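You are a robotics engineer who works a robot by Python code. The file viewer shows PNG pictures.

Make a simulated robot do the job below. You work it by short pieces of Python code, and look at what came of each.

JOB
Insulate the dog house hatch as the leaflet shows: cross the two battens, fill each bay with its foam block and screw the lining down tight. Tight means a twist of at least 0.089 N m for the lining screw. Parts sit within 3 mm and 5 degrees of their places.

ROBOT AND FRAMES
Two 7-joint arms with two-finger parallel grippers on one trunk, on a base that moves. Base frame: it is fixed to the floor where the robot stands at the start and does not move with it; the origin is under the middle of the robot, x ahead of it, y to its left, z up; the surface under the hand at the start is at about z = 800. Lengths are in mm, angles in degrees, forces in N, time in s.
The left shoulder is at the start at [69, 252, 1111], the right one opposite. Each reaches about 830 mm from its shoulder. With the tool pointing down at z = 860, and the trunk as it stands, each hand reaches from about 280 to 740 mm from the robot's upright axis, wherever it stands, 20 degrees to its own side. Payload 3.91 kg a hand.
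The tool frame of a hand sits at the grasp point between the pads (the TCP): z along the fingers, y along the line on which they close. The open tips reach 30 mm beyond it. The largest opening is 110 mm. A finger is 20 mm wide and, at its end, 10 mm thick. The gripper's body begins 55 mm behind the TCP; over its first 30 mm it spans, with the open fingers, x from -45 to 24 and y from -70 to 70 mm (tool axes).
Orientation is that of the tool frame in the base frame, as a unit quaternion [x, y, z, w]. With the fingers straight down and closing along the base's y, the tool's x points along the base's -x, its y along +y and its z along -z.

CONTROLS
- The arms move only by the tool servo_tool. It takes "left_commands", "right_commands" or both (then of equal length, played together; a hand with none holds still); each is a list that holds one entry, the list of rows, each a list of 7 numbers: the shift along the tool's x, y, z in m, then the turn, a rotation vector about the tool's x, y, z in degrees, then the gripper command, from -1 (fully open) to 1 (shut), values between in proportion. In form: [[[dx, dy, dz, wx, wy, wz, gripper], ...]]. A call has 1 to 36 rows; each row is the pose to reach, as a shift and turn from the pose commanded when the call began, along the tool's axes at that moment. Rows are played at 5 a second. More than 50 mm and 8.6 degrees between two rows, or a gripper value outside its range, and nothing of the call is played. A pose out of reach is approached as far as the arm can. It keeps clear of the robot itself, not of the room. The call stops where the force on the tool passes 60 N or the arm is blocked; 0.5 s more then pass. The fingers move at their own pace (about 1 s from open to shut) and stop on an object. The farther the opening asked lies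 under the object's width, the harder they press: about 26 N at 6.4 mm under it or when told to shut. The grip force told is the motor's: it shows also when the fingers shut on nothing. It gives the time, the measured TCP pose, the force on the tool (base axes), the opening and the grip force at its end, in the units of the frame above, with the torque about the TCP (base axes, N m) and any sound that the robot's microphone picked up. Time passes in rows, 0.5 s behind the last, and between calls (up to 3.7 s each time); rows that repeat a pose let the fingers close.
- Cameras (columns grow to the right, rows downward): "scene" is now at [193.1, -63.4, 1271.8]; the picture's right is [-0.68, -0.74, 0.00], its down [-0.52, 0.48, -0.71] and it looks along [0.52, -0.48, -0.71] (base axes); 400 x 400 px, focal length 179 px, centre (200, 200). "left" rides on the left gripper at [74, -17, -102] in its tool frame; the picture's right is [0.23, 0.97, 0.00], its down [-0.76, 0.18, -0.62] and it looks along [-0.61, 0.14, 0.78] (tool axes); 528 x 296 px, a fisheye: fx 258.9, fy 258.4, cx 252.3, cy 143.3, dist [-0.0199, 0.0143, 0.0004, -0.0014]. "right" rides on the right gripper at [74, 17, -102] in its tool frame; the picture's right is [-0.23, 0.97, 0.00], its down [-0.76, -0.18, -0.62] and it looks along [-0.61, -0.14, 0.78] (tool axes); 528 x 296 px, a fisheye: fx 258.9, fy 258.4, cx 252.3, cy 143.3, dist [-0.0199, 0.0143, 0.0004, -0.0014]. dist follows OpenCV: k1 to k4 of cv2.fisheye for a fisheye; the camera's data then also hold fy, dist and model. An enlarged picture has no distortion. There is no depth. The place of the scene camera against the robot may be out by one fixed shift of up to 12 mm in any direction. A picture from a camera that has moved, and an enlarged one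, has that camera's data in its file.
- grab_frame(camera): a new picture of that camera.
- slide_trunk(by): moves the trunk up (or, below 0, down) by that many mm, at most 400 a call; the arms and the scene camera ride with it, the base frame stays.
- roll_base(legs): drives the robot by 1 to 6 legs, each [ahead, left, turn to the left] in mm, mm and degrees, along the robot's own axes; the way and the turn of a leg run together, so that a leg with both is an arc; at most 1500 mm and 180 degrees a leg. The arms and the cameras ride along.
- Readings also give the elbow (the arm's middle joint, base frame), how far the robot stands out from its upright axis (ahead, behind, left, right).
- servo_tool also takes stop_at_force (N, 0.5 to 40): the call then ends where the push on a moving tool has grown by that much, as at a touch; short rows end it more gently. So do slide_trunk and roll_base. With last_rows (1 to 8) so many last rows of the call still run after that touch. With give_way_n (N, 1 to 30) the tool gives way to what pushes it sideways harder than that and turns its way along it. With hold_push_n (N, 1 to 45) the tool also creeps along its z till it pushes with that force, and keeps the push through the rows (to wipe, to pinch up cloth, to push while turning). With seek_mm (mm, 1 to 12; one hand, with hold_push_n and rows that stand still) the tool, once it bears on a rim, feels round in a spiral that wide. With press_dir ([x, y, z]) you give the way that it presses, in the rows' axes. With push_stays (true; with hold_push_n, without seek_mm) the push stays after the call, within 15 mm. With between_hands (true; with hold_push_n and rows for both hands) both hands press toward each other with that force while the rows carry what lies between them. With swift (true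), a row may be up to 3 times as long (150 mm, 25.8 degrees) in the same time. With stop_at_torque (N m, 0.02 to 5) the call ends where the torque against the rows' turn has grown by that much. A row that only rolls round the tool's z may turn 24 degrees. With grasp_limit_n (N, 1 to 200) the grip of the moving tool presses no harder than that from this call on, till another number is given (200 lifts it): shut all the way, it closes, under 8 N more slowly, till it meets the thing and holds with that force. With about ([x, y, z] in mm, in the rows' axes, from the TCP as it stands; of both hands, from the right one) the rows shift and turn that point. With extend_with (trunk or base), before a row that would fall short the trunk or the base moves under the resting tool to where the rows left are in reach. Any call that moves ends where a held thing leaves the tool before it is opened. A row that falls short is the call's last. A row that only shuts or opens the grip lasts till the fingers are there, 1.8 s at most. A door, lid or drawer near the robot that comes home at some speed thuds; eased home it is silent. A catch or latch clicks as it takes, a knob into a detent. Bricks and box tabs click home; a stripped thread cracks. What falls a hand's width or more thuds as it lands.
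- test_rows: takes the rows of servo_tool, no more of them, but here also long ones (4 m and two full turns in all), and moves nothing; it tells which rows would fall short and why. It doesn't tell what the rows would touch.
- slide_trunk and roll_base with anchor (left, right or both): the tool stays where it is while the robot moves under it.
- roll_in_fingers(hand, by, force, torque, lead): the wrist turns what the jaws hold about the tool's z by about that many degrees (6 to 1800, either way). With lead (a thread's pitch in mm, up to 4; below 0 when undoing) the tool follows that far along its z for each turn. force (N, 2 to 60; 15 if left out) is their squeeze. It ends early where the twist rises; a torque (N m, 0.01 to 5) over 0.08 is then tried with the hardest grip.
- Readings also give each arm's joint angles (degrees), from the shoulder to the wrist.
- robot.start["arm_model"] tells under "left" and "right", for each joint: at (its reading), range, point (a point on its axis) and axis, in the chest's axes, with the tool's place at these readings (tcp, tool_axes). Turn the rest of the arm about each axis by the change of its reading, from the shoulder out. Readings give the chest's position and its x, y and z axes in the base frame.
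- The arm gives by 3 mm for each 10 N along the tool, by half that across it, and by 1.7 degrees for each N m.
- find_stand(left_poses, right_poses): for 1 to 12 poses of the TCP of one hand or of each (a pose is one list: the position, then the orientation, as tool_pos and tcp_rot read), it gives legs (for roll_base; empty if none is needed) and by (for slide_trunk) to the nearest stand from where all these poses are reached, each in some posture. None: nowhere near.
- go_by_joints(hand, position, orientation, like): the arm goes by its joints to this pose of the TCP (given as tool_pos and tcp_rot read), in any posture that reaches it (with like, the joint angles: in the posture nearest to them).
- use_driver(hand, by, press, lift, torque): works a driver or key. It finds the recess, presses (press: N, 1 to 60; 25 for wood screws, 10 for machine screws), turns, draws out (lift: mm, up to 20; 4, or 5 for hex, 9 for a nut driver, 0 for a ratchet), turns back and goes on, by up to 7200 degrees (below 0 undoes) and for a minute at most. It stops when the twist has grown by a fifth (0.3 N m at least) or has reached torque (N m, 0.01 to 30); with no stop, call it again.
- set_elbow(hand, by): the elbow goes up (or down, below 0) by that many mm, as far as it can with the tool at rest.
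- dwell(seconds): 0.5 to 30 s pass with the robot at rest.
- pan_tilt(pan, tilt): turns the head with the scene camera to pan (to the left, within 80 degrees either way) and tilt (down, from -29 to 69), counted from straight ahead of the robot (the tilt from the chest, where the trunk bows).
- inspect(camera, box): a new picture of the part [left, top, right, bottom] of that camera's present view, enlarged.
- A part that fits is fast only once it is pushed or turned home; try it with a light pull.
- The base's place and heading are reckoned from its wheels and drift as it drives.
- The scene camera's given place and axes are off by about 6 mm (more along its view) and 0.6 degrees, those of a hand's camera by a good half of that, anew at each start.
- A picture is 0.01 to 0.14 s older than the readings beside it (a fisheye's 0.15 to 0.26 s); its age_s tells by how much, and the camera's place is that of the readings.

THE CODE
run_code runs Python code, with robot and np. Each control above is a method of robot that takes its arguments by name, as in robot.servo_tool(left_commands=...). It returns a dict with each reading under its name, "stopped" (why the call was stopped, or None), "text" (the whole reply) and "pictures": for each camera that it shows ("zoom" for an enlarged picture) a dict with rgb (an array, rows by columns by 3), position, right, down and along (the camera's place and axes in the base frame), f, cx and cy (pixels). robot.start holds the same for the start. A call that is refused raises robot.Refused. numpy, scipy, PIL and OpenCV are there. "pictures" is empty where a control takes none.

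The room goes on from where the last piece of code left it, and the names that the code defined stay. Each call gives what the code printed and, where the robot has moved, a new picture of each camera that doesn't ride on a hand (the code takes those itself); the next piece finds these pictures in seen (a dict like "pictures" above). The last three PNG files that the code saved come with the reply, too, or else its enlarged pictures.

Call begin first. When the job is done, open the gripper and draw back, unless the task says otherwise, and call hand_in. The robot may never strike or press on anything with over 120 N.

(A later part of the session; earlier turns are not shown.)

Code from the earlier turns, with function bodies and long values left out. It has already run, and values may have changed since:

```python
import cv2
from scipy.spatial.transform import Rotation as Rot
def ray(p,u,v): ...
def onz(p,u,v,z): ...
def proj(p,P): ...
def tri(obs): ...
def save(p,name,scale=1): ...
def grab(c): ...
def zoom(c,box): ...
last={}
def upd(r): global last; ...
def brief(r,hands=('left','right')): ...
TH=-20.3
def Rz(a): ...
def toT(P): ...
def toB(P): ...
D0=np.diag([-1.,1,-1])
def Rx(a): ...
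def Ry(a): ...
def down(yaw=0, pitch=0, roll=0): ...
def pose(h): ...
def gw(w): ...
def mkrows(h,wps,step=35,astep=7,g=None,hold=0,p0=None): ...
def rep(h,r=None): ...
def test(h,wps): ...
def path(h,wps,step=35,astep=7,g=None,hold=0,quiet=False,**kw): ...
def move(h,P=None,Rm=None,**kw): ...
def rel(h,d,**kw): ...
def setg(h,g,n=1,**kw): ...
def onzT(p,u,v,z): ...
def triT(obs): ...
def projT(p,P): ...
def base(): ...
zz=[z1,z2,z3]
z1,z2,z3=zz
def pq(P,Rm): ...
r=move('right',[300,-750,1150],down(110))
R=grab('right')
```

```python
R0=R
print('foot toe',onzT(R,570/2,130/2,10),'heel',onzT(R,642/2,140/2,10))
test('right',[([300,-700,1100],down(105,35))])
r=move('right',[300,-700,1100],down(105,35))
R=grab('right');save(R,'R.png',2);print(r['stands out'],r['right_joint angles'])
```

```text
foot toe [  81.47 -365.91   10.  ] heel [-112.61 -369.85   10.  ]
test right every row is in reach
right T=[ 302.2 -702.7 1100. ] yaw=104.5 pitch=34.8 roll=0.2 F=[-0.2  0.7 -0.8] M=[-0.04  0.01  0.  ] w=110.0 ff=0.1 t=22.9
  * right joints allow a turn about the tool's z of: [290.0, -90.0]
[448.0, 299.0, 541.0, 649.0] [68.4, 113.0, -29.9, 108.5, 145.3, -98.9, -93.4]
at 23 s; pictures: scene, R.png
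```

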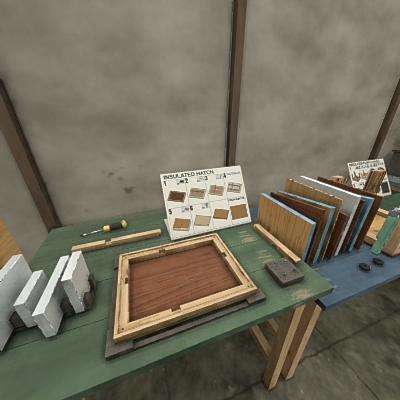

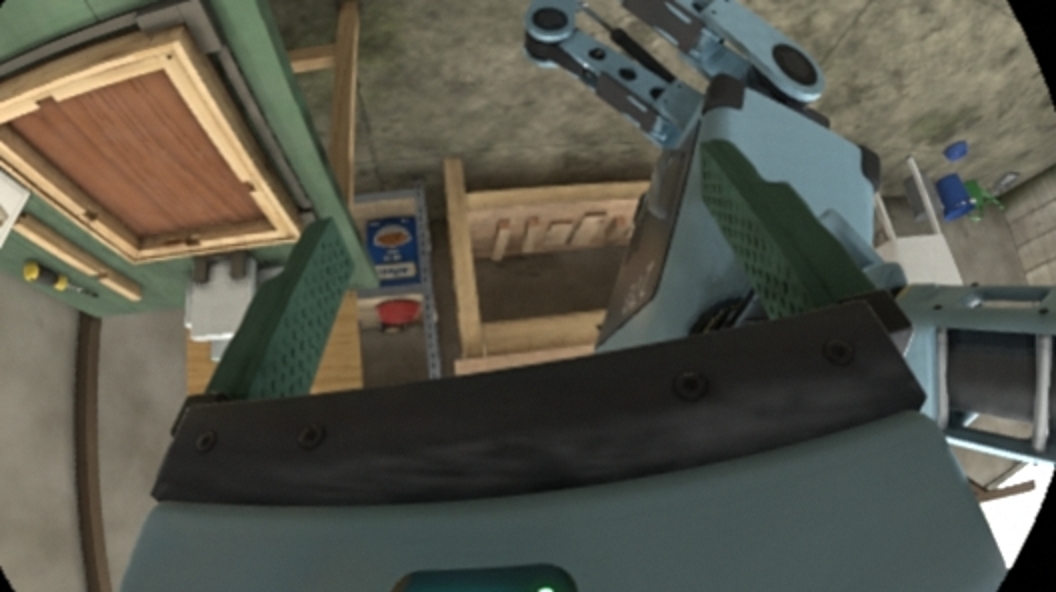

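```python
def onv(p,u,v,val,ax=1):
    o,d=ray(p,u,v);o=toT(o);d=toT(d);return o+d*(val-o[ax])/d[ax]
for u,v in [(598,345),(655,295),(635,235),(690,160),(705,110),(715,80),(650,200)]:
    print((u,v),onv(R,u/2,v/2,-250-130),onv(R,u/2,v/2,-250))
print('knee',onv(R,527/2,30/2,-250+80))
r=move('right',[350,-600,1150],down(0))
print(r['stands out'],r['right_joint angles'])
```

```text
(598, 345) [ 191.25 -380.   1065.92] [ 154.96 -250.   1043.73]
(655, 295) [ 127.27 -380.   1026.49] [  72.08 -250.    992.66]
(635, 235) [ 133.72 -380.    964.4 ] [  80.42 -250.    912.22]
(690, 160) [  47.81 -380.    882.03] [ -30.87 -250.    805.51]
(705, 110) [   4.57 -380.    813.33] [ -86.88 -250.    716.51]
(715, 80) [ -27.85 -380.    765.27] [-128.89 -250.    654.25]
(650, 200) [ 108.32 -380.    927.7 ] [  47.52 -250.    864.68]
knee [ 140.59 -170.    465.79]
right T=[ 348.6 -596.6 1148.3] yaw=0.0 pitch=0.1 roll=0.0 F=[ 0.1 -0.5  0. ] M=[ 0.01 -0.01  0.  ] w=110.0 ff=0.1 t=26.6
  * right joints allow a turn about the tool's z of: [150.0, -220.0]
[448.0, 300.0, 541.0, 566.0] [36.7, 134.3, 12.5, 120.5, 138.2, -83.9, 30.3]
at 27 s; pictures: scene
```

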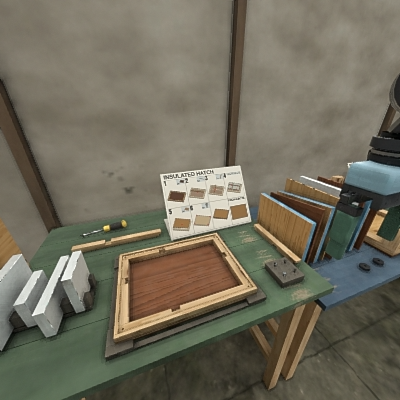

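```python
r=upd(robot.roll_base(legs=[[220,-50,-0.7]]));print(r['stopped'],base());rep('left',r);rep('right')
r=upd(robot.pan_tilt(pan=0,tilt=50)); s3=grab('scene');save(s3,'a.png',2)
L=grab('left');R=grab('right');save(L,'L.png',2);save(R,'R.png',2)
```

```text
None (array([ 216. , -299.1]), 0.1)
left T=[ 618.   -78.6 1197.1] yaw=-0.4 pitch=-0.2 roll=0.2 F=[ 0.3  0.2 -0.8] M=[-0.02 -0.01  0.02] w=109.9 ff=0.0 t=28.7
right T=[ 562.8 -652.4 1149.3] yaw=-0.3 pitch=-0.0 roll=0.1 F=[ 0.5  0.7 -0.1] M=[ 0.04  0.05 -0.02] w=110.0 ff=0.1 t=28.7
at 30 s; pictures: scene, a.png, L.png, R.png
```

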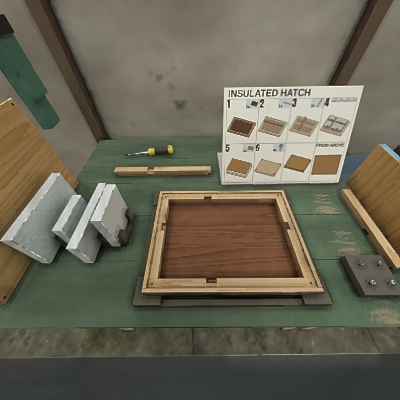

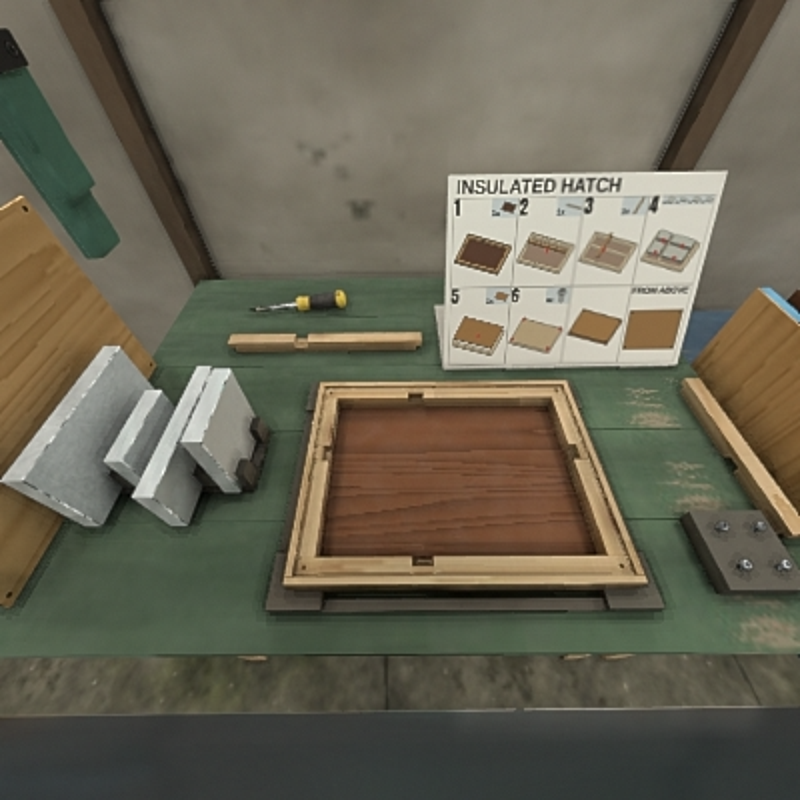

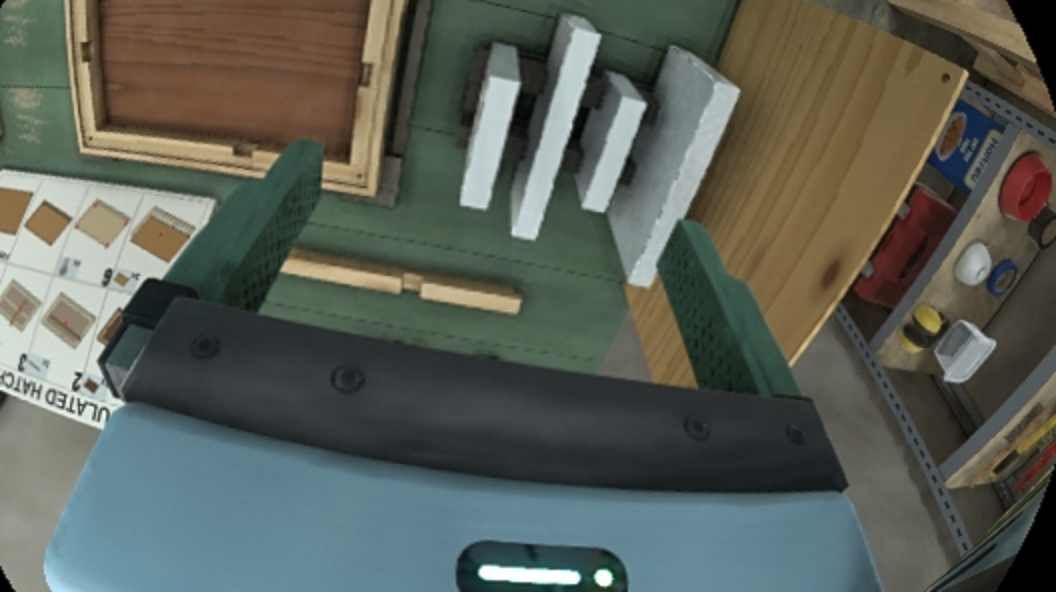

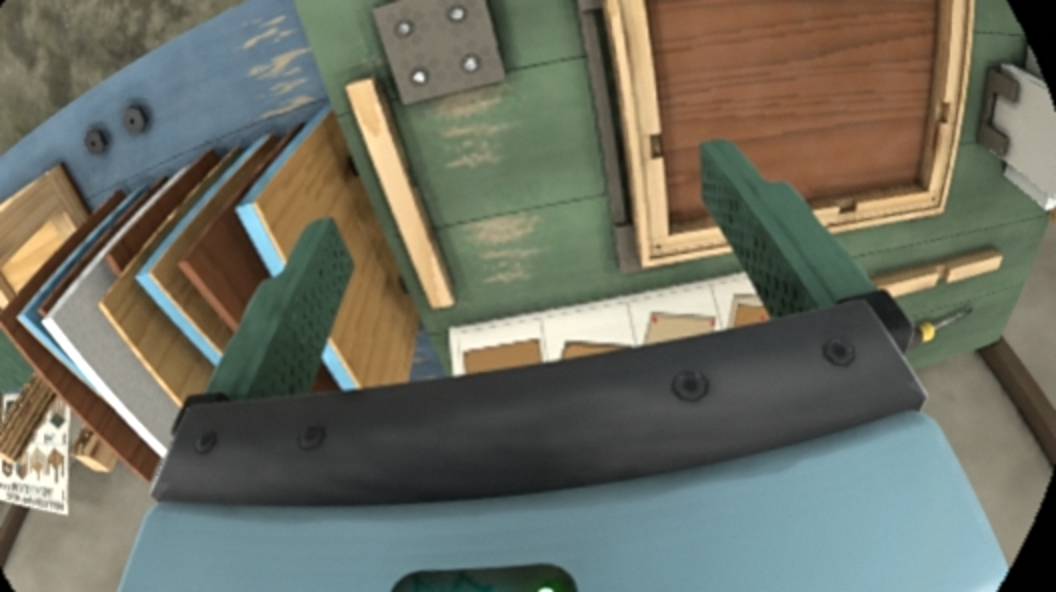

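```python
CAL={'left':np.zeros(6),'right':np.zeros(6),'scene':np.zeros(6)}
def axes(p): return np.stack([p['right'],p['down'],p['along']],1)
def fix(p,cam,A,c=None):
    # A: axes of the full camera at that moment
    c=CAL[cam] if c is None else c
    q=dict(p); dR=A@Rot.from_rotvec(c[3:],degrees=True).as_matrix()@A.T
    q['position']=np.array(p['position'])+A@c[:3]
    for k in('right','down','along'): q[k]=dR@np.array(p[k])
    q['raw']={k:v for k,v in p.items() if k!='rgb'};q['A']=A;q['cam']=cam
    return q
def G(cam):
    p=grab(cam); return fix(p,cam,axes(p))
def Z(full,box):
    return fix(zoom(full['cam'],[float(b) for b in box]),full['cam'],full['A'])
def look(full,P,px=40):
    u,v=projT(full,[P])[0]; H,W=full['rgb'].shape[:2]
    asp=W/H
    if not(3<u<W-3 and 3<v<H-3): return None
    hw,hh=px*asp/2,px/2
    u=np.clip(u,hw,W-hw);v=np.clip(v,hh,H-hh)
    return Z(full,[u-hw,v-hh,u+hw,v+hh])
holes={'NL':[533,-197,848],'FL':[787,-197,848],'FR':[790,-548,848],'NR':[536,-548,848]}
S=G('scene')
ims=[]
for k,P in holes.items():
    z=look(S,P,60); ims.append(z['rgb']); print(k,projT(z,[P]))
save(np.vstack([np.hstack(ims[:2]),np.hstack(ims[2:])]),'a.png')
L=G('left'); z=look(L,holes['FL'],50); print({k:v for k,v in z['raw'].items()},z['rgb'].shape,projT(z,[holes['FL']])); save(z,'b.png')
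```

```text
NL [[199.98 200.23]]
FL [[200.11 199.72]]
FR [[200.31 200.18]]
NR [[200.46 200.25]]
{'position': array([ 476.4, -278.6, 1298.2]), 'right': array([0.13, 0.99, 0.  ]), 'down': array([ 0.78, -0.11,  0.62]), 'along': array([ 0.62, -0.08, -0.78]), 'f': 1304.9, 'cx': 696.8, 'cy': 575.0, 'age_s': 0.176} (528, 528, 3) [[285.1  276.36]]
at 30 s; pictures: a.png, b.png
```

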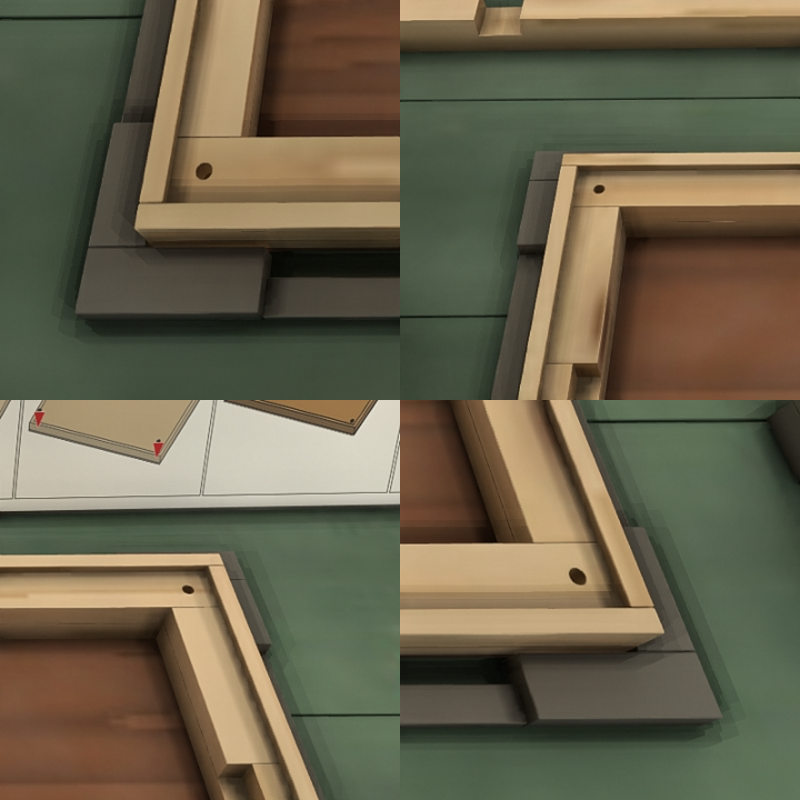

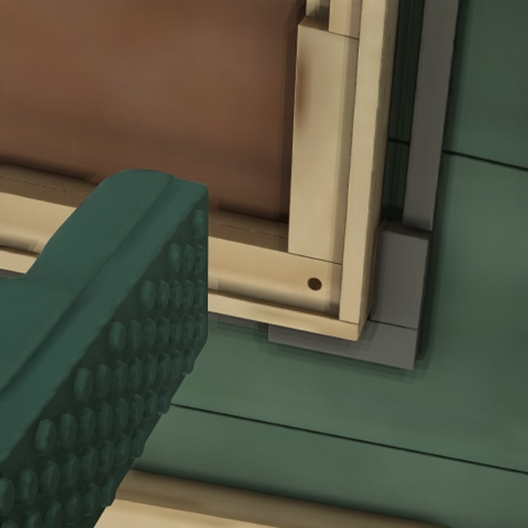

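```python
def look(full,P,px=60):
    u,v=projT(full,[P])[0]; H,W=full['rgb'].shape[:2]
    if not(3<u<W-3 and 3<v<H-3): return None
    hw=px/2
    u=np.clip(u,hw,W-hw);v=np.clip(v,hw,H-hw)
    return Z(full,[u-hw,v-hw,u+hw,v+hw])
def findhole(z,P,dia=4.5,search=14):
    c=projT(z,[P])[0]; Pb=toB(P); dist=np.dot(Pb-z['position'],z['along']); k=z['f']/dist
    g=z['rgb'][:,:,0].astype(np.float32); g=cv2.GaussianBlur(g,(0,0),0.8)
    ks=int(dia*k*2.2)|1
    bg=cv2.medianBlur(g.astype(np.uint8),max(ks,5)+2).astype(np.float32)
    m=((g<bg*0.68)&(bg>110)).astype(np.uint8)
    n,lab,st,ce=cv2.connectedComponentsWithStats(m)
    best=None
    for i in range(1,n):
        a=st[i,4]; a0=np.pi*(dia*k/2)**2
        if not(0.25*a0<a<2.0*a0): continue
        cn=cv2.findContours((lab==i).astype(np.uint8),cv2.RETR_EXTERNAL,cv2.CHAIN_APPROX_NONE)[0][0]
        if len(cn)<6: continue
        el=cv2.fitEllipse(cn); ar=min(el[1])/max(el[1]); fill=a/(np.pi*(el[1][0]+1)*(el[1][1]+1)/4)
        d=np.linalg.norm(ce[i]-c)/k
        if ar>0.4 and 0.85<fill<1.12 and d<search and (best is None or d<best[0]): best=(d,ce[i]+0.5,max(el[1])/k)
    return best
OBS=[]
def collect(cam,show=None):
    F=G(cam); got=[]
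    for k,P in holes.items():
        z=look(F,P,60)
        if z is None: continue
        b=findhole(z,P)
        if b is not None:
            OBS.append((cam,k,z['raw'],z['A'],b[1])); got.append((k,round(b[0],1),round(b[2],1)))
    print(cam,got); return F
collect('scene');collect('left');collect('right')
for P,yaw,pi in [([520,-480,1100],0,0),([500,-500,1000],0,-15),([560,-520,980],50,0),([680,-520,1000],0,-10),([620,-400,1080],60,-10)]:
    test('right',[(P,down(yaw,pi))])
```

```text
scene [('NL', np.float64(9.6), np.float64(5.3)), ('FL', np.float64(5.1), np.float64(4.6)), ('FR', np.float64(7.7), np.float64(5.1)), ('NR', np.float64(11.0), np.float64(6.0))]
left [('FL', np.float64(11.2), np.float64(5.2))]
right [('FL', np.float64(8.6), np.float64(6.3)), ('FR', np.float64(3.3), np.float64(5.2))]
test right every row is in reach
test right every row is in reach
test right every row is in reach
test right every row is in reach
test right right hand would fall short: row 3 (row 3: joint 2 at its end (1 is at the shoulder); short by 41.0 mm and 10.0 degrees; another posture of the arm reaches the last pose; with extend_with the robot looks for a place from which the rows are in reach)
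at 30 s; pictures: scene, 074_zoom.png, 076_zoom.png, 077_zoom.png
```

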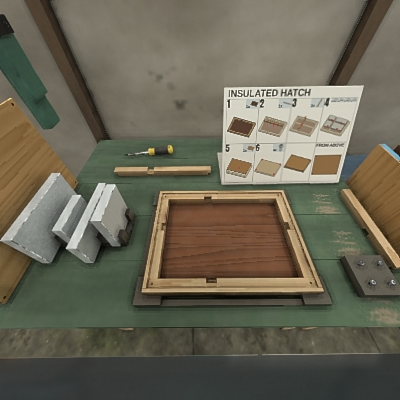

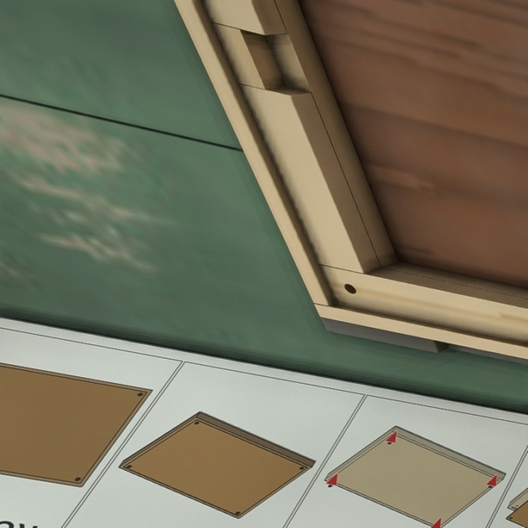

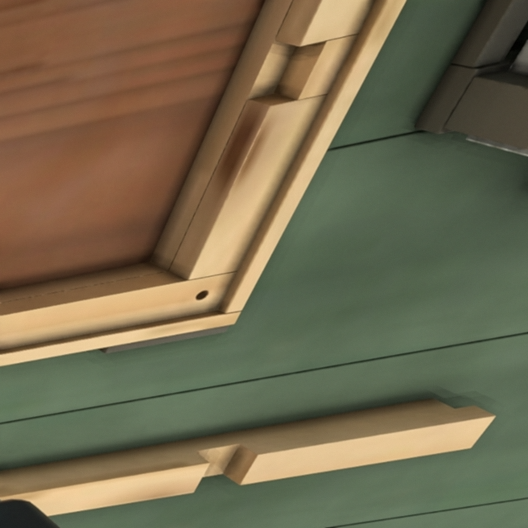

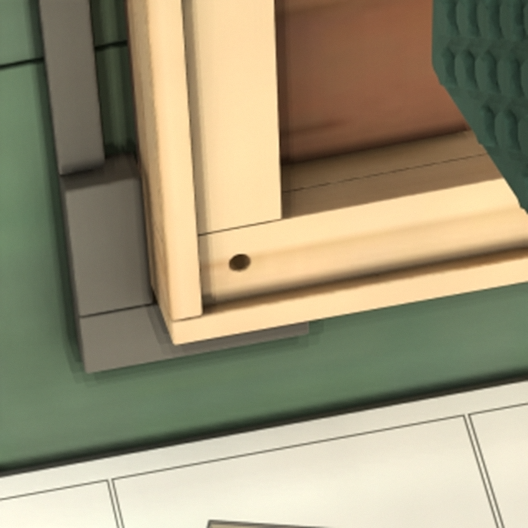

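```python
def ok(h,wps):
    rows=mkrows(h,wps,step=100,astep=30)
    r=robot.test_rows(**{h+'_commands':[rows[:36]]})
    good='every row is in reach' in r['text']
    if not good: print('NOT OK',r['text'])
    return good
def go(h,P,Rm=None,**kw):
    if ok(h,[(P,Rm)]): return move(h,P,Rm,**kw)
views=[]
for P,yaw,pi in [([520,-500,1080],0,0),([540,-540,970],0,-10),([580,-600,980],55,0),([720,-570,950],10,-10),([740,-600,960],80,0),([700,-480,1000],-40,-10),([600,-480,1020],-60,0)]:
    r=go('right',P,down(yaw,pi),hold=2,quiet=True)
    if r: rep('right'); views.append(collect('right'))
save(np.vstack([np.hstack([v['rgb'] for v in views[:2]]),np.hstack([v['rgb'] for v in views[2:4]])]),'a.png')
```

```text
right T=[ 520.1 -501.4 1079.6] yaw=0.0 pitch=0.2 roll=0.2 F=[0.6 0.  0.3] M=[-0.01  0.02  0.01] w=110.0 ff=0.1 t=31.5
right [('NL', np.float64(7.3), np.float64(7.1)), ('FR', np.float64(5.4), np.float64(4.9)), ('NR', np.float64(4.7), np.float64(5.1))]
right T=[ 537.1 -542.1  969. ] yaw=0.0 pitch=-10.3 roll=-0.2 F=[ 0.3 -0.5 -0.2] M=[-0.   -0.05  0.03] w=110.0 ff=0.0 t=32.9
right [('FL', np.float64(12.3), np.float64(6.0)), ('NR', np.float64(4.6), np.float64(4.9))]
right T=[ 583.3 -596.3  979.6] yaw=54.9 pitch=0.3 roll=-0.2 F=[ 0.4 -0.  -0.2] M=[-0.02  0.    0.02] w=110.0 ff=0.1 t=35.0
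right [('FR', np.float64(9.6), np.float64(5.2)), ('NR', np.float64(7.2), np.float64(5.2))]
right T=[ 719.  -567.9  951.3] yaw=9.9 pitch=-10.3 roll=-0.3 F=[ 0.1  0.5 -0.7] M=[ 0.03 -0.03 -0.01] w=110.0 ff=0.0 t=37.0
right [('FR', np.float64(1.2), np.float64(4.7))]
right T=[ 740.3 -601.9  959.9] yaw=79.9 pitch=0.5 roll=-0.1 F=[0.1 1.  0.9] M=[ 0.02 -0.02 -0.04] w=110.0 ff=0.2 t=39.8
right [('FR', np.float64(11.8), np.float64(4.8)), ('NR', np.float64(12.2), np.float64(6.8))]
right T=[ 699.8 -479.7 1000.2] yaw=-39.9 pitch=-10.0 roll=-0.1 F=[-0.3  0.1  0. ] M=[-0.01 -0.   -0.02] w=110.0 ff=0.1 t=44.0
right [('FR', np.float64(8.2), np.float64(4.8))]
right T=[ 600.6 -479.2 1018.7] yaw=-60.0 pitch=-0.1 roll=-0.1 F=[ 0.1  0.1 -0.5] M=[ 0.01 -0.03 -0.01] w=110.0 ff=0.0 t=45.5
right [('NR', np.float64(11.3), np.float64(5.1))]
at 45 s; pictures: scene, a.png
```

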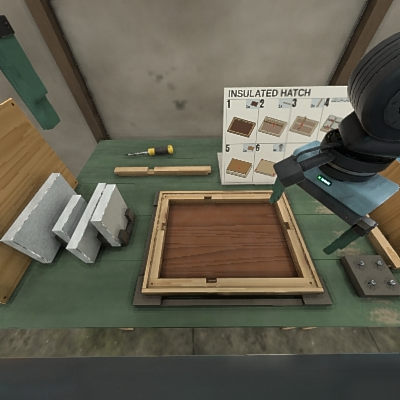

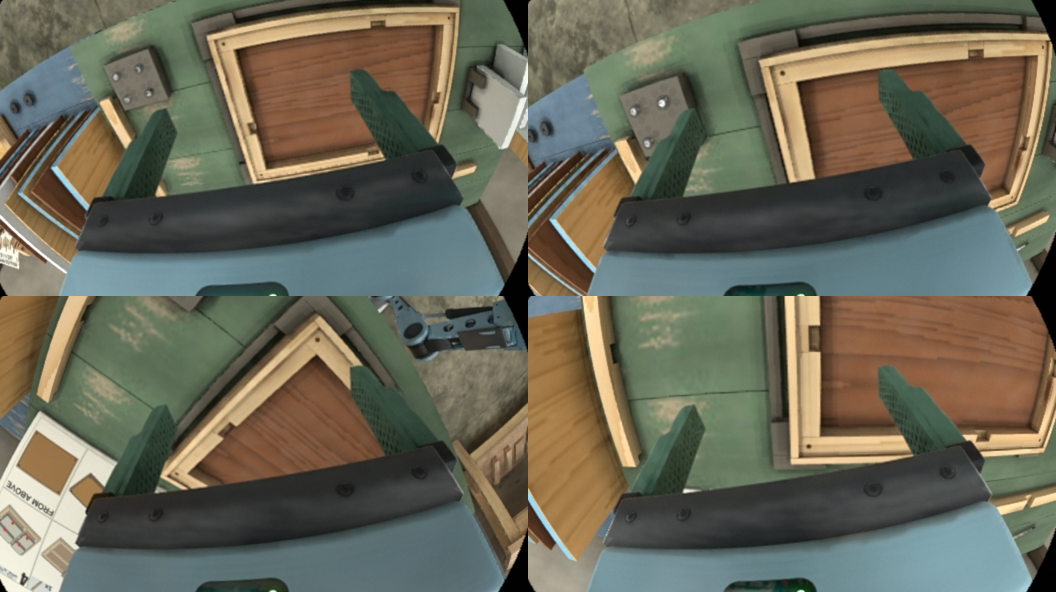

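```python
r=go('right',[540,-620,1100],down(0),quiet=True)
r=go('left',[560,-180,1130],down(0),quiet=True,hold=2);rep('left');collect('left')
for P,yaw,pi in [([540,-230,1050],0,-10),([540,-220,970],0,-10),([600,-230,1000],-55,0),([720,-220,960],-10,-10),([740,-200,980],-80,0),([700,-280,1000],40,-10),([600,-290,1020],50,0)]:
    r=go('left',P,down(yaw,pi),hold=2,quiet=True)
    if r: rep('left'); views.append(collect('left'))
from scipy.optimize import least_squares
keys=list(holes)
def resid(x):
    cal={'left':x[0:6],'right':x[6:12],'scene':x[12:18]}; H=x[18:].reshape(4,3); out=[]
    for cam,k,raw,A,uv in OBS:
        q=fix(raw,cam,A,cal[cam]); o,d=ray(q,*uv); w=toB(H[keys.index(k)])-o
        e=w-d*(w@d); out+=list(e/0.6)
    for c,st,sr in(('left',3,.35),('right',3,.35),('scene',8,.6)):
        out+=list(cal[c][:3]/st)+list(cal[c][3:]/sr)
    out+=list((H[:,2]-H[:,2].mean())/0.3)
    return np.array(out)
sol=least_squares(resid,np.r_[np.zeros(18),np.array([holes[k] for k in keys]).ravel()],loss='soft_l1')
x=sol.x;print(x[:18].reshape(3,6));print(x[18:].reshape(4,3))
e=resid(x)[:3*len(OBS)].reshape(-1,3)*0.6
print([(o[0][0],o[1],round(float(np.linalg.norm(a)),1)) for o,a in zip(OBS,e)])
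```

```text
left T=[ 558.  -179.2 1129.3] yaw=0.3 pitch=0.0 roll=-0.1 F=[-0.6 -0.2  0.7] M=[-0.03  0.01 -0.05] w=109.9 ff=0.0 t=49.0
left [('FL', np.float64(6.4), np.float64(4.8))]
left T=[ 541.3 -229.4 1050.5] yaw=-0.5 pitch=-9.9 roll=0.3 F=[-0.1  0.4 -0.4] M=[-0.01 -0.   -0.01] w=109.9 ff=0.0 t=50.2
left [('NL', np.float64(6.1), np.float64(4.9))]
left T=[ 542.3 -221.8  968.5] yaw=0.0 pitch=-10.2 roll=-0.2 F=[0.3 0.4 0.8] M=[ 0.01 -0.01  0.01] w=109.9 ff=0.1 t=51.4
left [('NL', np.float64(2.8), np.float64(4.8))]
left T=[ 597.7 -229.8 1001.9] yaw=-54.6 pitch=-0.1 roll=-0.1 F=[ 0.1 -0.6 -0.8] M=[0.03 0.01 0.02] w=109.9 ff=0.0 t=53.5
left [('FL', np.float64(7.2), np.float64(5.2))]
left T=[ 719.5 -220.3  960.1] yaw=-9.9 pitch=-9.9 roll=0.3 F=[-0.8 -0.7  0.4] M=[ 0.01 -0.02  0.  ] w=109.9 ff=0.0 t=55.5
left [('FL', np.float64(3.1), np.float64(4.5))]
NOT OK left hand would fall short: row 3 (row 3: joint 7 at its end (1 is at the shoulder); short by 9.0 mm and 20.0 degrees; another posture of the arm reaches the last pose; with extend_with the robot looks for a place from which the rows are in reach)
left T=[ 701.1 -281.2  999.4] yaw=39.5 pitch=-9.9 roll=-0.1 F=[0.1 0.1 0.1] M=[ 0.    0.   -0.02] w=109.9 ff=0.0 t=57.5
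left [('FL', np.float64(7.7), np.float64(4.7))]
left T=[ 600.1 -288.9 1018.5] yaw=50.4 pitch=-0.1 roll=-0.3 F=[-0.4 -1.2  0.2] M=[ 0.    0.   -0.02] w=109.9 ff=0.0 t=58.9
left [('NL', np.float64(11.6), np.float64(4.8)), ('FL', np.float64(6.8), np.float64(5.0))]
[[ 1.54  1.19 -5.72 -0.35 -0.05 -0.4 ]
 [-3.91  1.96  1.24  0.14  0.01 -0.14]
 [-1.24  0.79 -4.23 -0.53  0.01  0.53]]
[[ 540.33 -188.92  831.01]
 [ 801.65 -190.5   831.04]
 [ 799.8  -551.67  831.15]
 [ 538.95 -550.59  831.09]]
[('s', 'NL', 0.2), ('s', 'FL', 0.1), ('s', 'FR', 0.2), ('s', 'NR', 0.2), ('l', 'FL', 0.1), ('r', 'FL', 1.0), ('r', 'FR', 1.2), ('r', 'NL', 1.4), ('r', 'FR', 0.5), ('r', 'NR', 0.3), ('r', 'FL', 0.5), ('r', 'NR', 1.3), ('r', 'FR', 1.7), ('r', 'NR', 1.5), ('r', 'FR', 0.1), ('r', 'FR', 1.3), ('r', 'NR', 0.6), ('r', 'FR', 0.3), ('r', 'NR', 0.3), ('l', 'FL', 0.3), ('l', 'NL', 1.7), ('l', 'NL', 1.8), ('l', 'FL', 0.7), ('l', 'FL', 1.2), ('l', 'FL', 0.6), ('l', 'NL', 0.1), ('l', 'FL', 0.3)]
at 59 s; pictures: scene, 164_zoom.png, 168_zoom.png, 169_zoom.png
```

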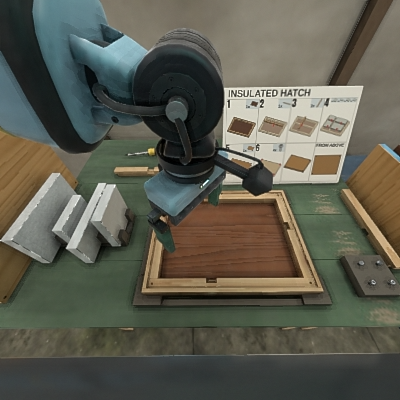

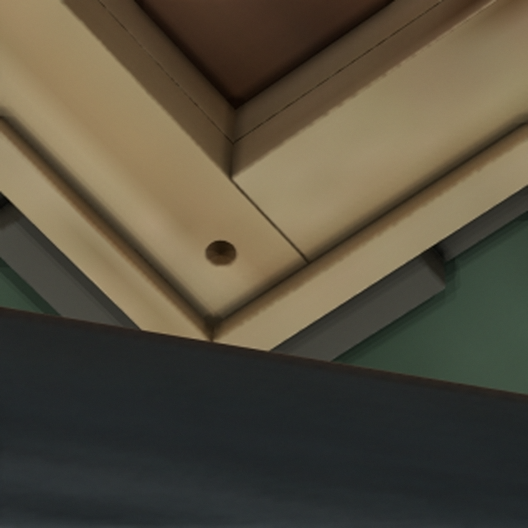

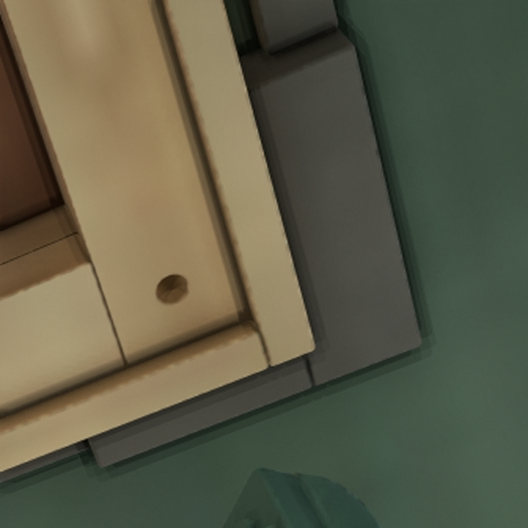

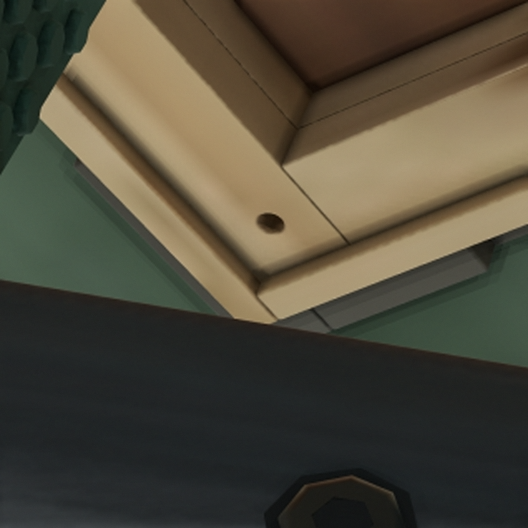

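```python
CAL['left'],CAL['right'],CAL['scene']=x[0:6].copy(),x[6:12].copy(),x[12:18].copy()
HB=np.array([toB(p) for p in x[18:].reshape(4,3)])
TH=-20.58
OFF=np.zeros(3)
def vT(V): return np.array(V,float)@Rz(TH)
def toT(P): return (np.array(P,float)-OFF)@Rz(TH)
def toB(P): return np.array(P,float)@Rz(TH).T+OFF
OFF=HB.mean(0)-np.array([670,-370,0])@Rz(TH).T;OFF[2]=0
print(toT(HB),OFF)
for k,p in zip(keys,toT(HB)): holes[k]=p
def rep(h,r=None):
    P,Rm=pose(h)
    e=Rot.from_matrix(Rm@D0.T).as_euler('ZYX',degrees=True)
    out=f"{h} T={P.round(1)} yaw={e[0]:.1f} pitch={-e[1]:.1f} roll={e[2]:.1f} F={vT(last[h+'_wrist_force']).round(1)} M={vT(last[h+'_moment']).round(2)} w={last[h+'_width']} ff={last[h+'_finger_force']} t={last['t']}"
    if r is not None:
        if r.get('stopped'): out+=f" STOP={r['stopped']}"
        known=('t:','left_','right_','trunk travel','robot x','stands out','chest','head pan')
        ex=[l for l in r['text'].split('\n') if not l.startswith(known)]
        if ex: out+='\n  * '+' | '.join(ex)
    print(out)
def onv(p,u,v,val,ax=1):
    o,d=ray(p,u,v);o=toT(o);d=vT(d);return o+d*(val-o[ax])/d[ax]
def planeview(z,C,e1,e2,half,N=400,lab=None,tick=5):
    # picture of the plane through C; e1 to the right, e2 up
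    C=np.array(C,float);e1=np.array(e1,float);e2=np.array(e2,float)
    t=((np.arange(N)+.5)/N*2-1)*half
    A,B=np.meshgrid(t,-t); P=C+A[...,None]*e1+B[...,None]*e2
    uv=projT(z,P.reshape(-1,3)).reshape(N,N,2).astype(np.float32)-0.5
    im=cv2.remap(z['rgb'],uv[...,0],uv[...,1],cv2.INTER_CUBIC).copy()
    if lab: cv2.putText(im,lab,(4,14),0,0.45,(0,255,255),1)
    k=N/2/half
    for i in range(-int(half//tick),int(half//tick)+1):
        for j in range(-int(half//tick),int(half//tick)+1):
            X,Y=int(N/2+i*tick*k),int(N/2-j*tick*k)
            if 0<X<N-1 and 0<Y<N-1: im[Y-1:Y+1,X-1:X+1]=(255,0,0) if (i==0 or j==0) else (0,80,255)
    return im
def ortho(F,C,half=25,N=400,tick=5,px=None):
    C=np.array(C,float)
    if px is None:
        uv=projT(F,[C+[a*half,b*half,0] for a in(-1,1) for b in(-1,1)]); px=max(np.ptp(uv,axis=0).max()*1.15,50)
    z=look(F,C,min(px,F['rgb'].shape[0]))
    if z is None: return np.zeros((N,N,3),np.uint8)
    return planeview(z,C,[0,-1,0],[1,0,0],half,N,f"{F['cam'][0]} {C.round(1)}",tick)
def tile(ims,name,cols=2):
    ims=[i['rgb'] if isinstance(i,dict) else i for i in ims]
    h=max(i.shape[0] for i in ims);w=max(i.shape[1] for i in ims)
    ims=[np.pad(i,((0,h-i.shape[0]),(0,w-i.shape[1]),(0,0))) for i in ims]
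    while len(ims)%cols: ims.append(np.zeros_like(ims[0]))
    save(np.vstack([np.hstack(ims[i:i+cols]) for i in range(0,len(ims),cols)]),name)
r=go('left',[500,-100,1150],down(0),quiet=True,hold=1);rep('left')
S=G('scene')
tile([ortho(S,[790,-200,831]),ortho(S,[790,-540,831]),ortho(S,[550,-200,831]),ortho(S,[550,-540,831])],'a.png')
tile([ortho(S,[785,-325,831]),ortho(S,[690,-535,831]),ortho(S,[690,-205,831]),ortho(S,[555,-325,831])],'b.png')
```

```text
[[ 539.26 -189.14  831.01]
 [ 800.59 -189.44  831.04]
 [ 800.5  -550.62  831.15]
 [ 539.65 -550.8   831.09]] [2.86 1.98 0.  ]
left T=[ 502.2 -101.1 1151.4] yaw=-0.2 pitch=-0.1 roll=-0.1 F=[-0.5 -1.3 -0.8] M=[ 0.03 -0.01  0.03] w=109.9 ff=0.0 t=61.2
at 61 s; pictures: scene, a.png, b.png
```

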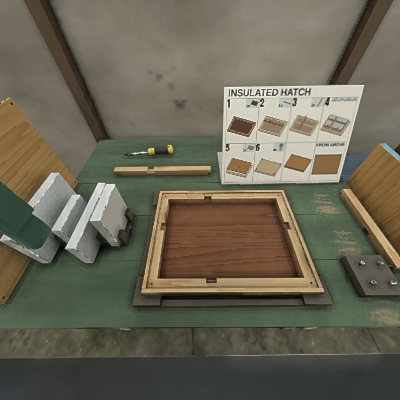

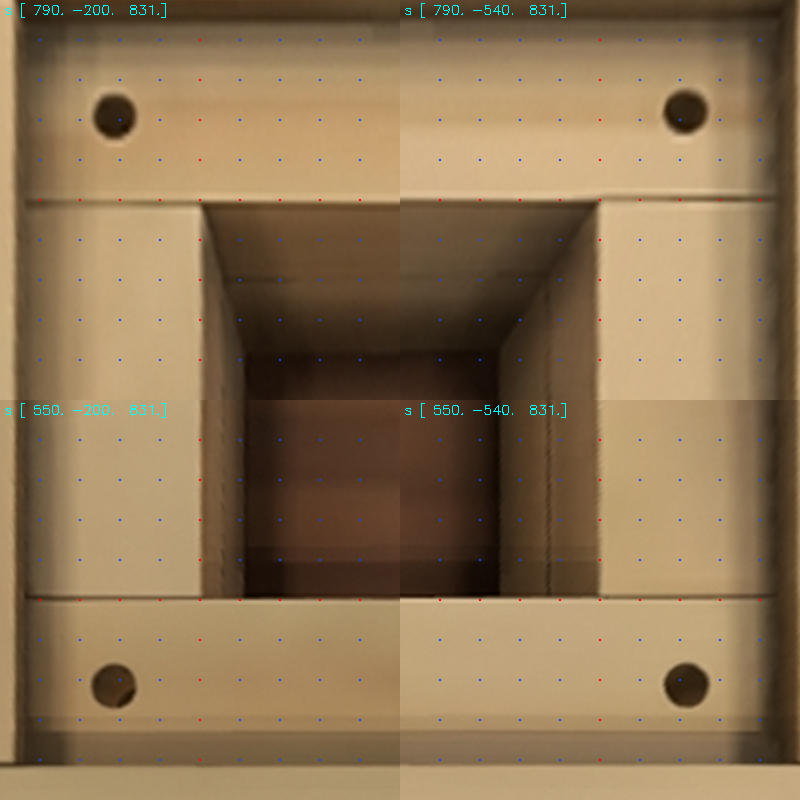

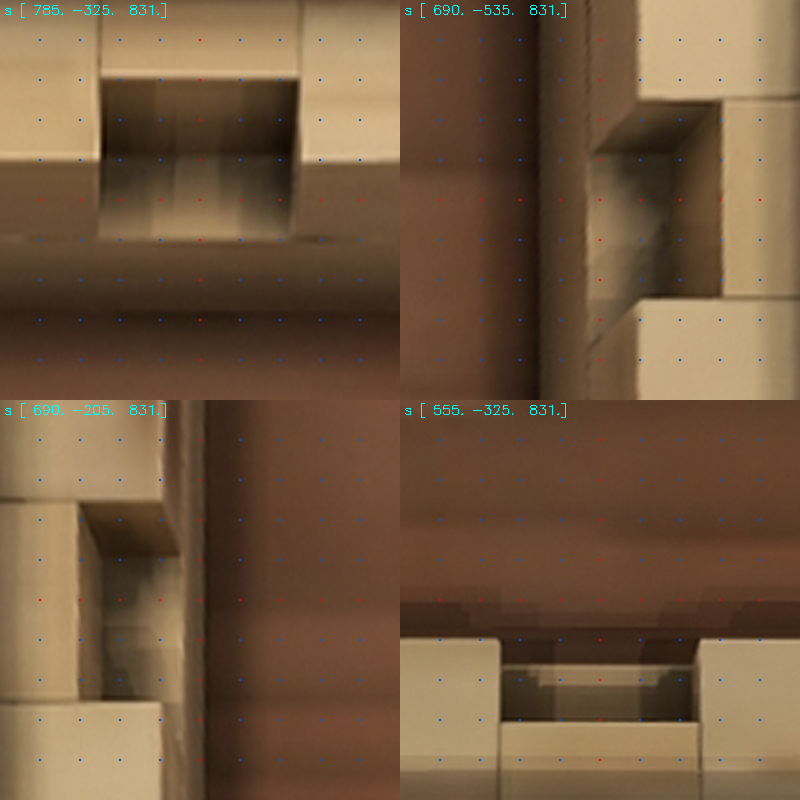

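```python
L=G('left')
print('scene cam',toT(S['position']))
zs=Z(S,[0,160,130,290]); 
zl=Z(L,[225,50,385,210])
save(zs,'a.png',2.5);save(zl,'b.png',2);save(L,'L.png',2)
```

```text
scene cam [ 427.83 -301.2  1265.13]
at 61 s; pictures: a.png, b.png, L.png
```

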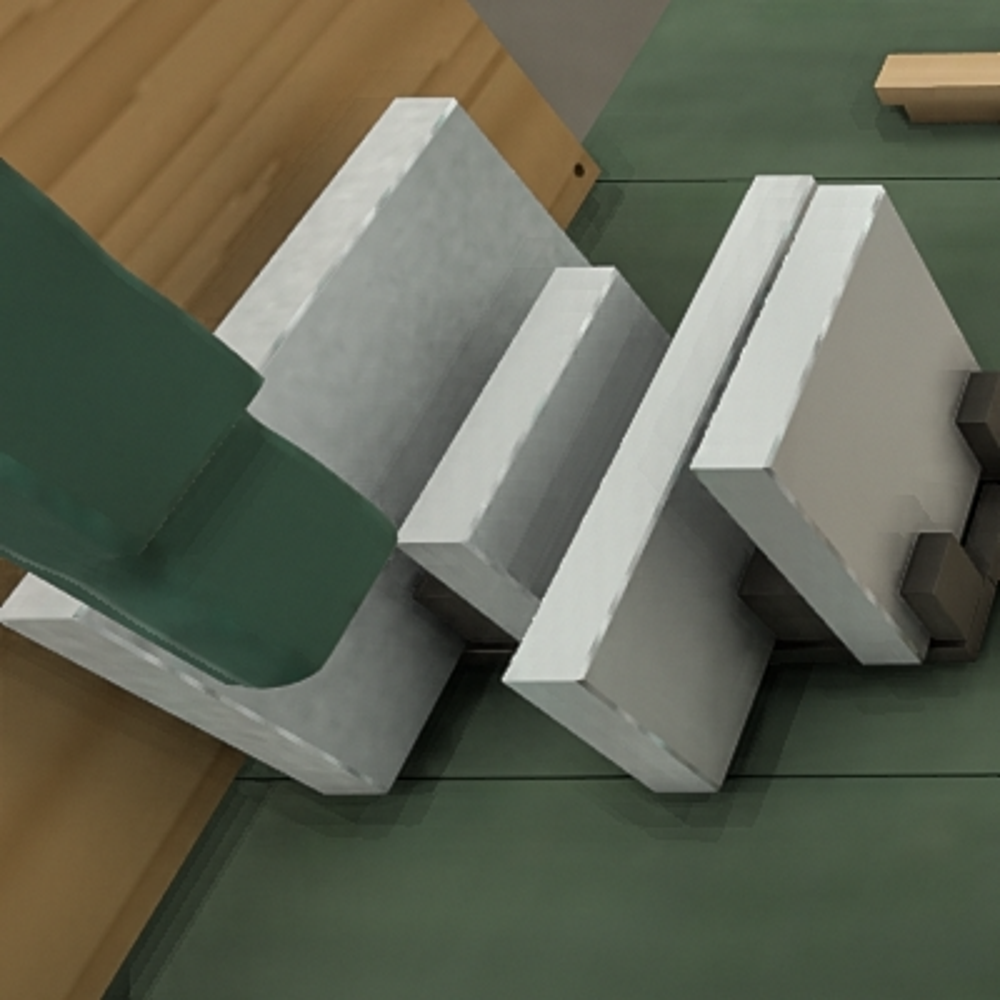

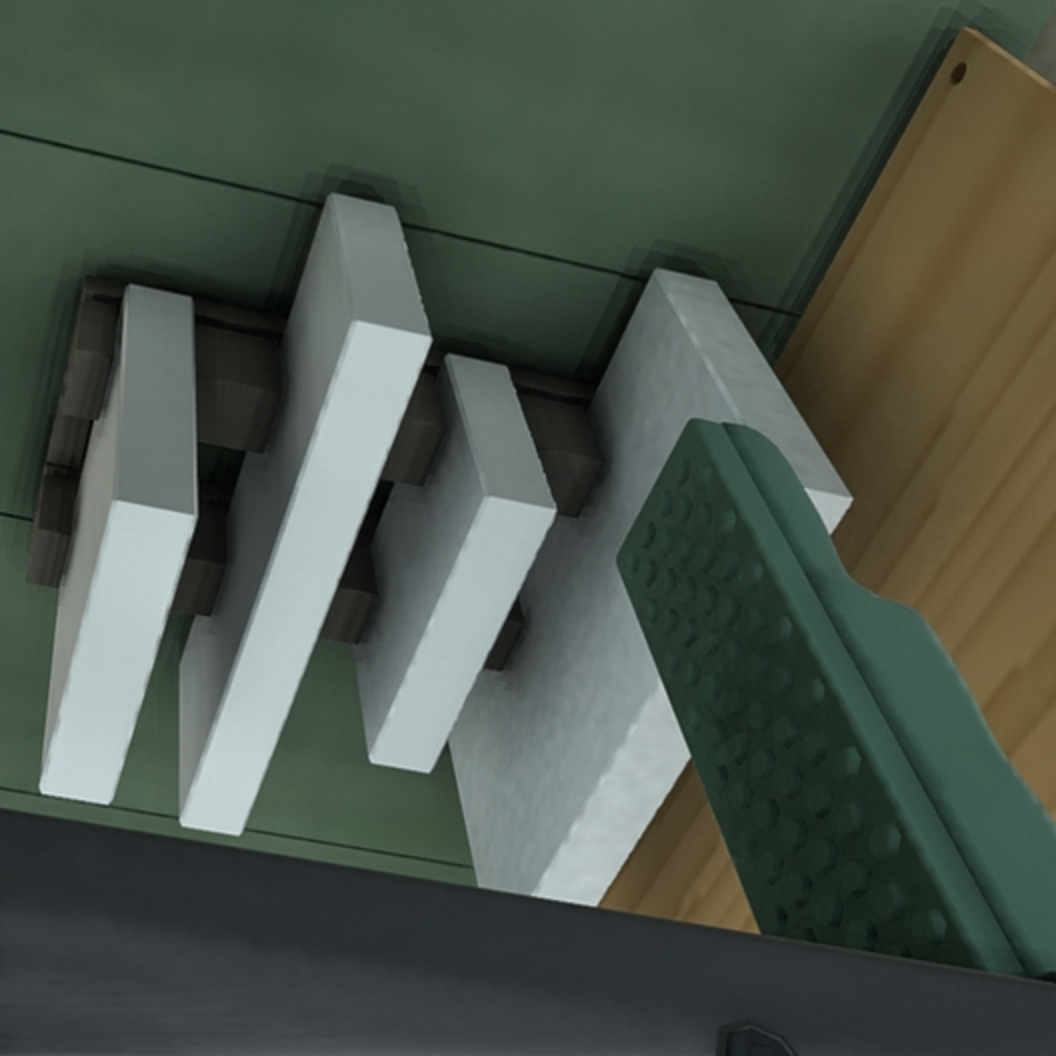

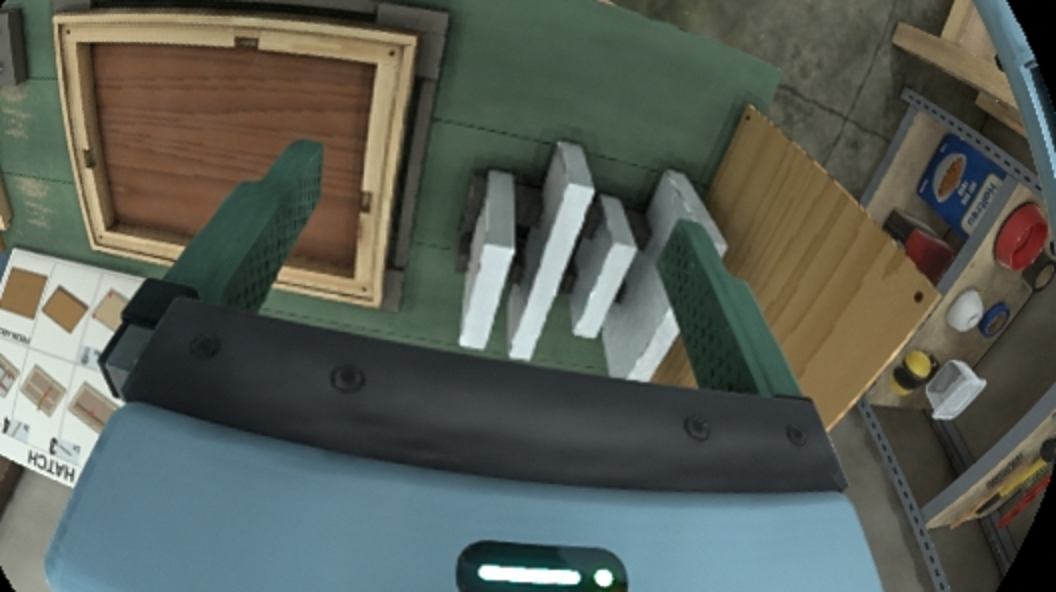

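```python
def T2(a,b,n):
    print(n,*triT([(zs,a[0]/2.5,a[1]/2.5),(zl,b[0]/2,b[1]/2)]))
T2((771,468),(113,500),'F1 top near right');T2((691,467),(197,516),'F1 top near left');T2((881,185),(39,793),'F1 top far right');T2((817,185),(110,804),'F1 top far left');T2((921,663),(127,284),'F1 bot near right');T2((863,663),(192,296),'F1 bot near left')
T2((584,681),(354,321),'F2 top near right');T2((502,681),(432,338),'F2 top near left');T2((811,175),(180,824),'F2 top far right');T2((756,175),(241,835),'F2 top far left');T2((718,792),(330,193),'F2 bot near right')
T2((468,542),(486,497),'F3 top near right');T2((397,542),(556,510),'F3 top near left');T2((613,267),(369,763),'F3 top far right');T2((556,267),(430,773),'F3 top far left')
T2((0,619),(853,498),'F4 top near left');T2((386,794),(656,268),'F4 bot near right');T2((325,794),(714,281),'F4 bot near left')
print(onzT(zs,455/2.5,98/2.5,928),onzT(zs,394/2.5,98/2.5,928))
print('lin far bottom',onzT(zs,601/2.5,172/2.5,802),'near bottom',onzT(zl,964/2,28/2,802))
```

```text
F1 top near right [640.7 -83.4 937.4] [0.21, 0.21]
F1 top near left [640.7 -60.8 937.5] [0.05, 0.05]
F1 top far right [747.9 -83.9 941.5] [0.11, 0.11]
F1 top far left [749.4 -61.7 940. ] [0.07, 0.07]
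F1 bot near right [638.6 -83.4 815.5] [0.27, 0.27]
F1 bot near left [639.9 -61.5 812.3] [0.09, 0.09]
F2 top near right [596.2 -27.6 896.1] [0.42, 0.42]
F2 top near left [595.1  -6.2 898.6] [0.34, 0.34]
F2 top far right [792.8 -29.2 901.3] [0.12, 0.12]
F2 top far left [796.   -6.3 898.5] [0.0, 0.0]
F2 bot near right [594.6 -28.  813.5] [0.49, 0.49]
F3 top near right [641.1  27.  897.1] [0.54, 0.54]
F3 top near left [641.1  48.8 896.8] [0.3, 0.3]
F3 top far right [747.6  24.9 902.5] [0.47, 0.47]
F3 top far left [750.   47.6 899.8] [0.32, 0.32]
F4 top near left [596.5 105.1 935.5] [0.4, 0.4]
F4 bot near right [594.5  81.7 813.8] [0.55, 0.55]
F4 bot near left [594.6 102.  813.8] [0.45, 0.45]
[806.99  94.34 928.  ] [807.22 116.74 928.  ]
lin far bottom [895.64 146.18 802.  ] near bottom [507.14 143.49 802.  ]
at 61 s; pictures: none, as the robot has not moved
```

```python
r=go('left',[720,-160,1080],down(0),quiet=True,hold=2);rep('left')
S=G('scene');L=G('left')
tile([ortho(S,[960,15,822],30),ortho(S,[960,-110,822],30),ortho(S,[960,-345,822],30),ortho(L,[960,15,822],30),ortho(L,[960,-110,822],30),ortho(L,[960,-345,822],30)],'a.png',3)
R=G('right')
tile([ortho(S,[850,-800,822],30),ortho(S,[715,-800,822],30),ortho(S,[590,-800,822],30),ortho(R,[850,-800,822],30),ortho(R,[715,-800,822],30),ortho(R,[590,-800,822],30)],'b.png',3)
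test('left',[([960,-165,900],down(90)),([960,-165,835],down(90))])
test('right',[([720,-790,900],down(0)),([720,-790,835],down(0))])
```

```text
left T=[ 715.2 -159.  1079.3] yaw=-0.2 pitch=-0.2 roll=-0.0 F=[ 0.4  0.8 -0.8] M=[ 0.   -0.03  0.01] w=109.9 ff=0.1 t=63.1
test left left hand would fall short: row 4, 5 (row 4: the arm is stretched; short by 54.0 mm and 16.0 degrees; no clear posture reaches the last pose from here; it does with the base 100.0 mm ahead and 0.0 to the left; with extend_with the robot looks for a place from which the rows are in reach)
test right every row is in reach
at 63 s; pictures: scene, a.png, b.png
```

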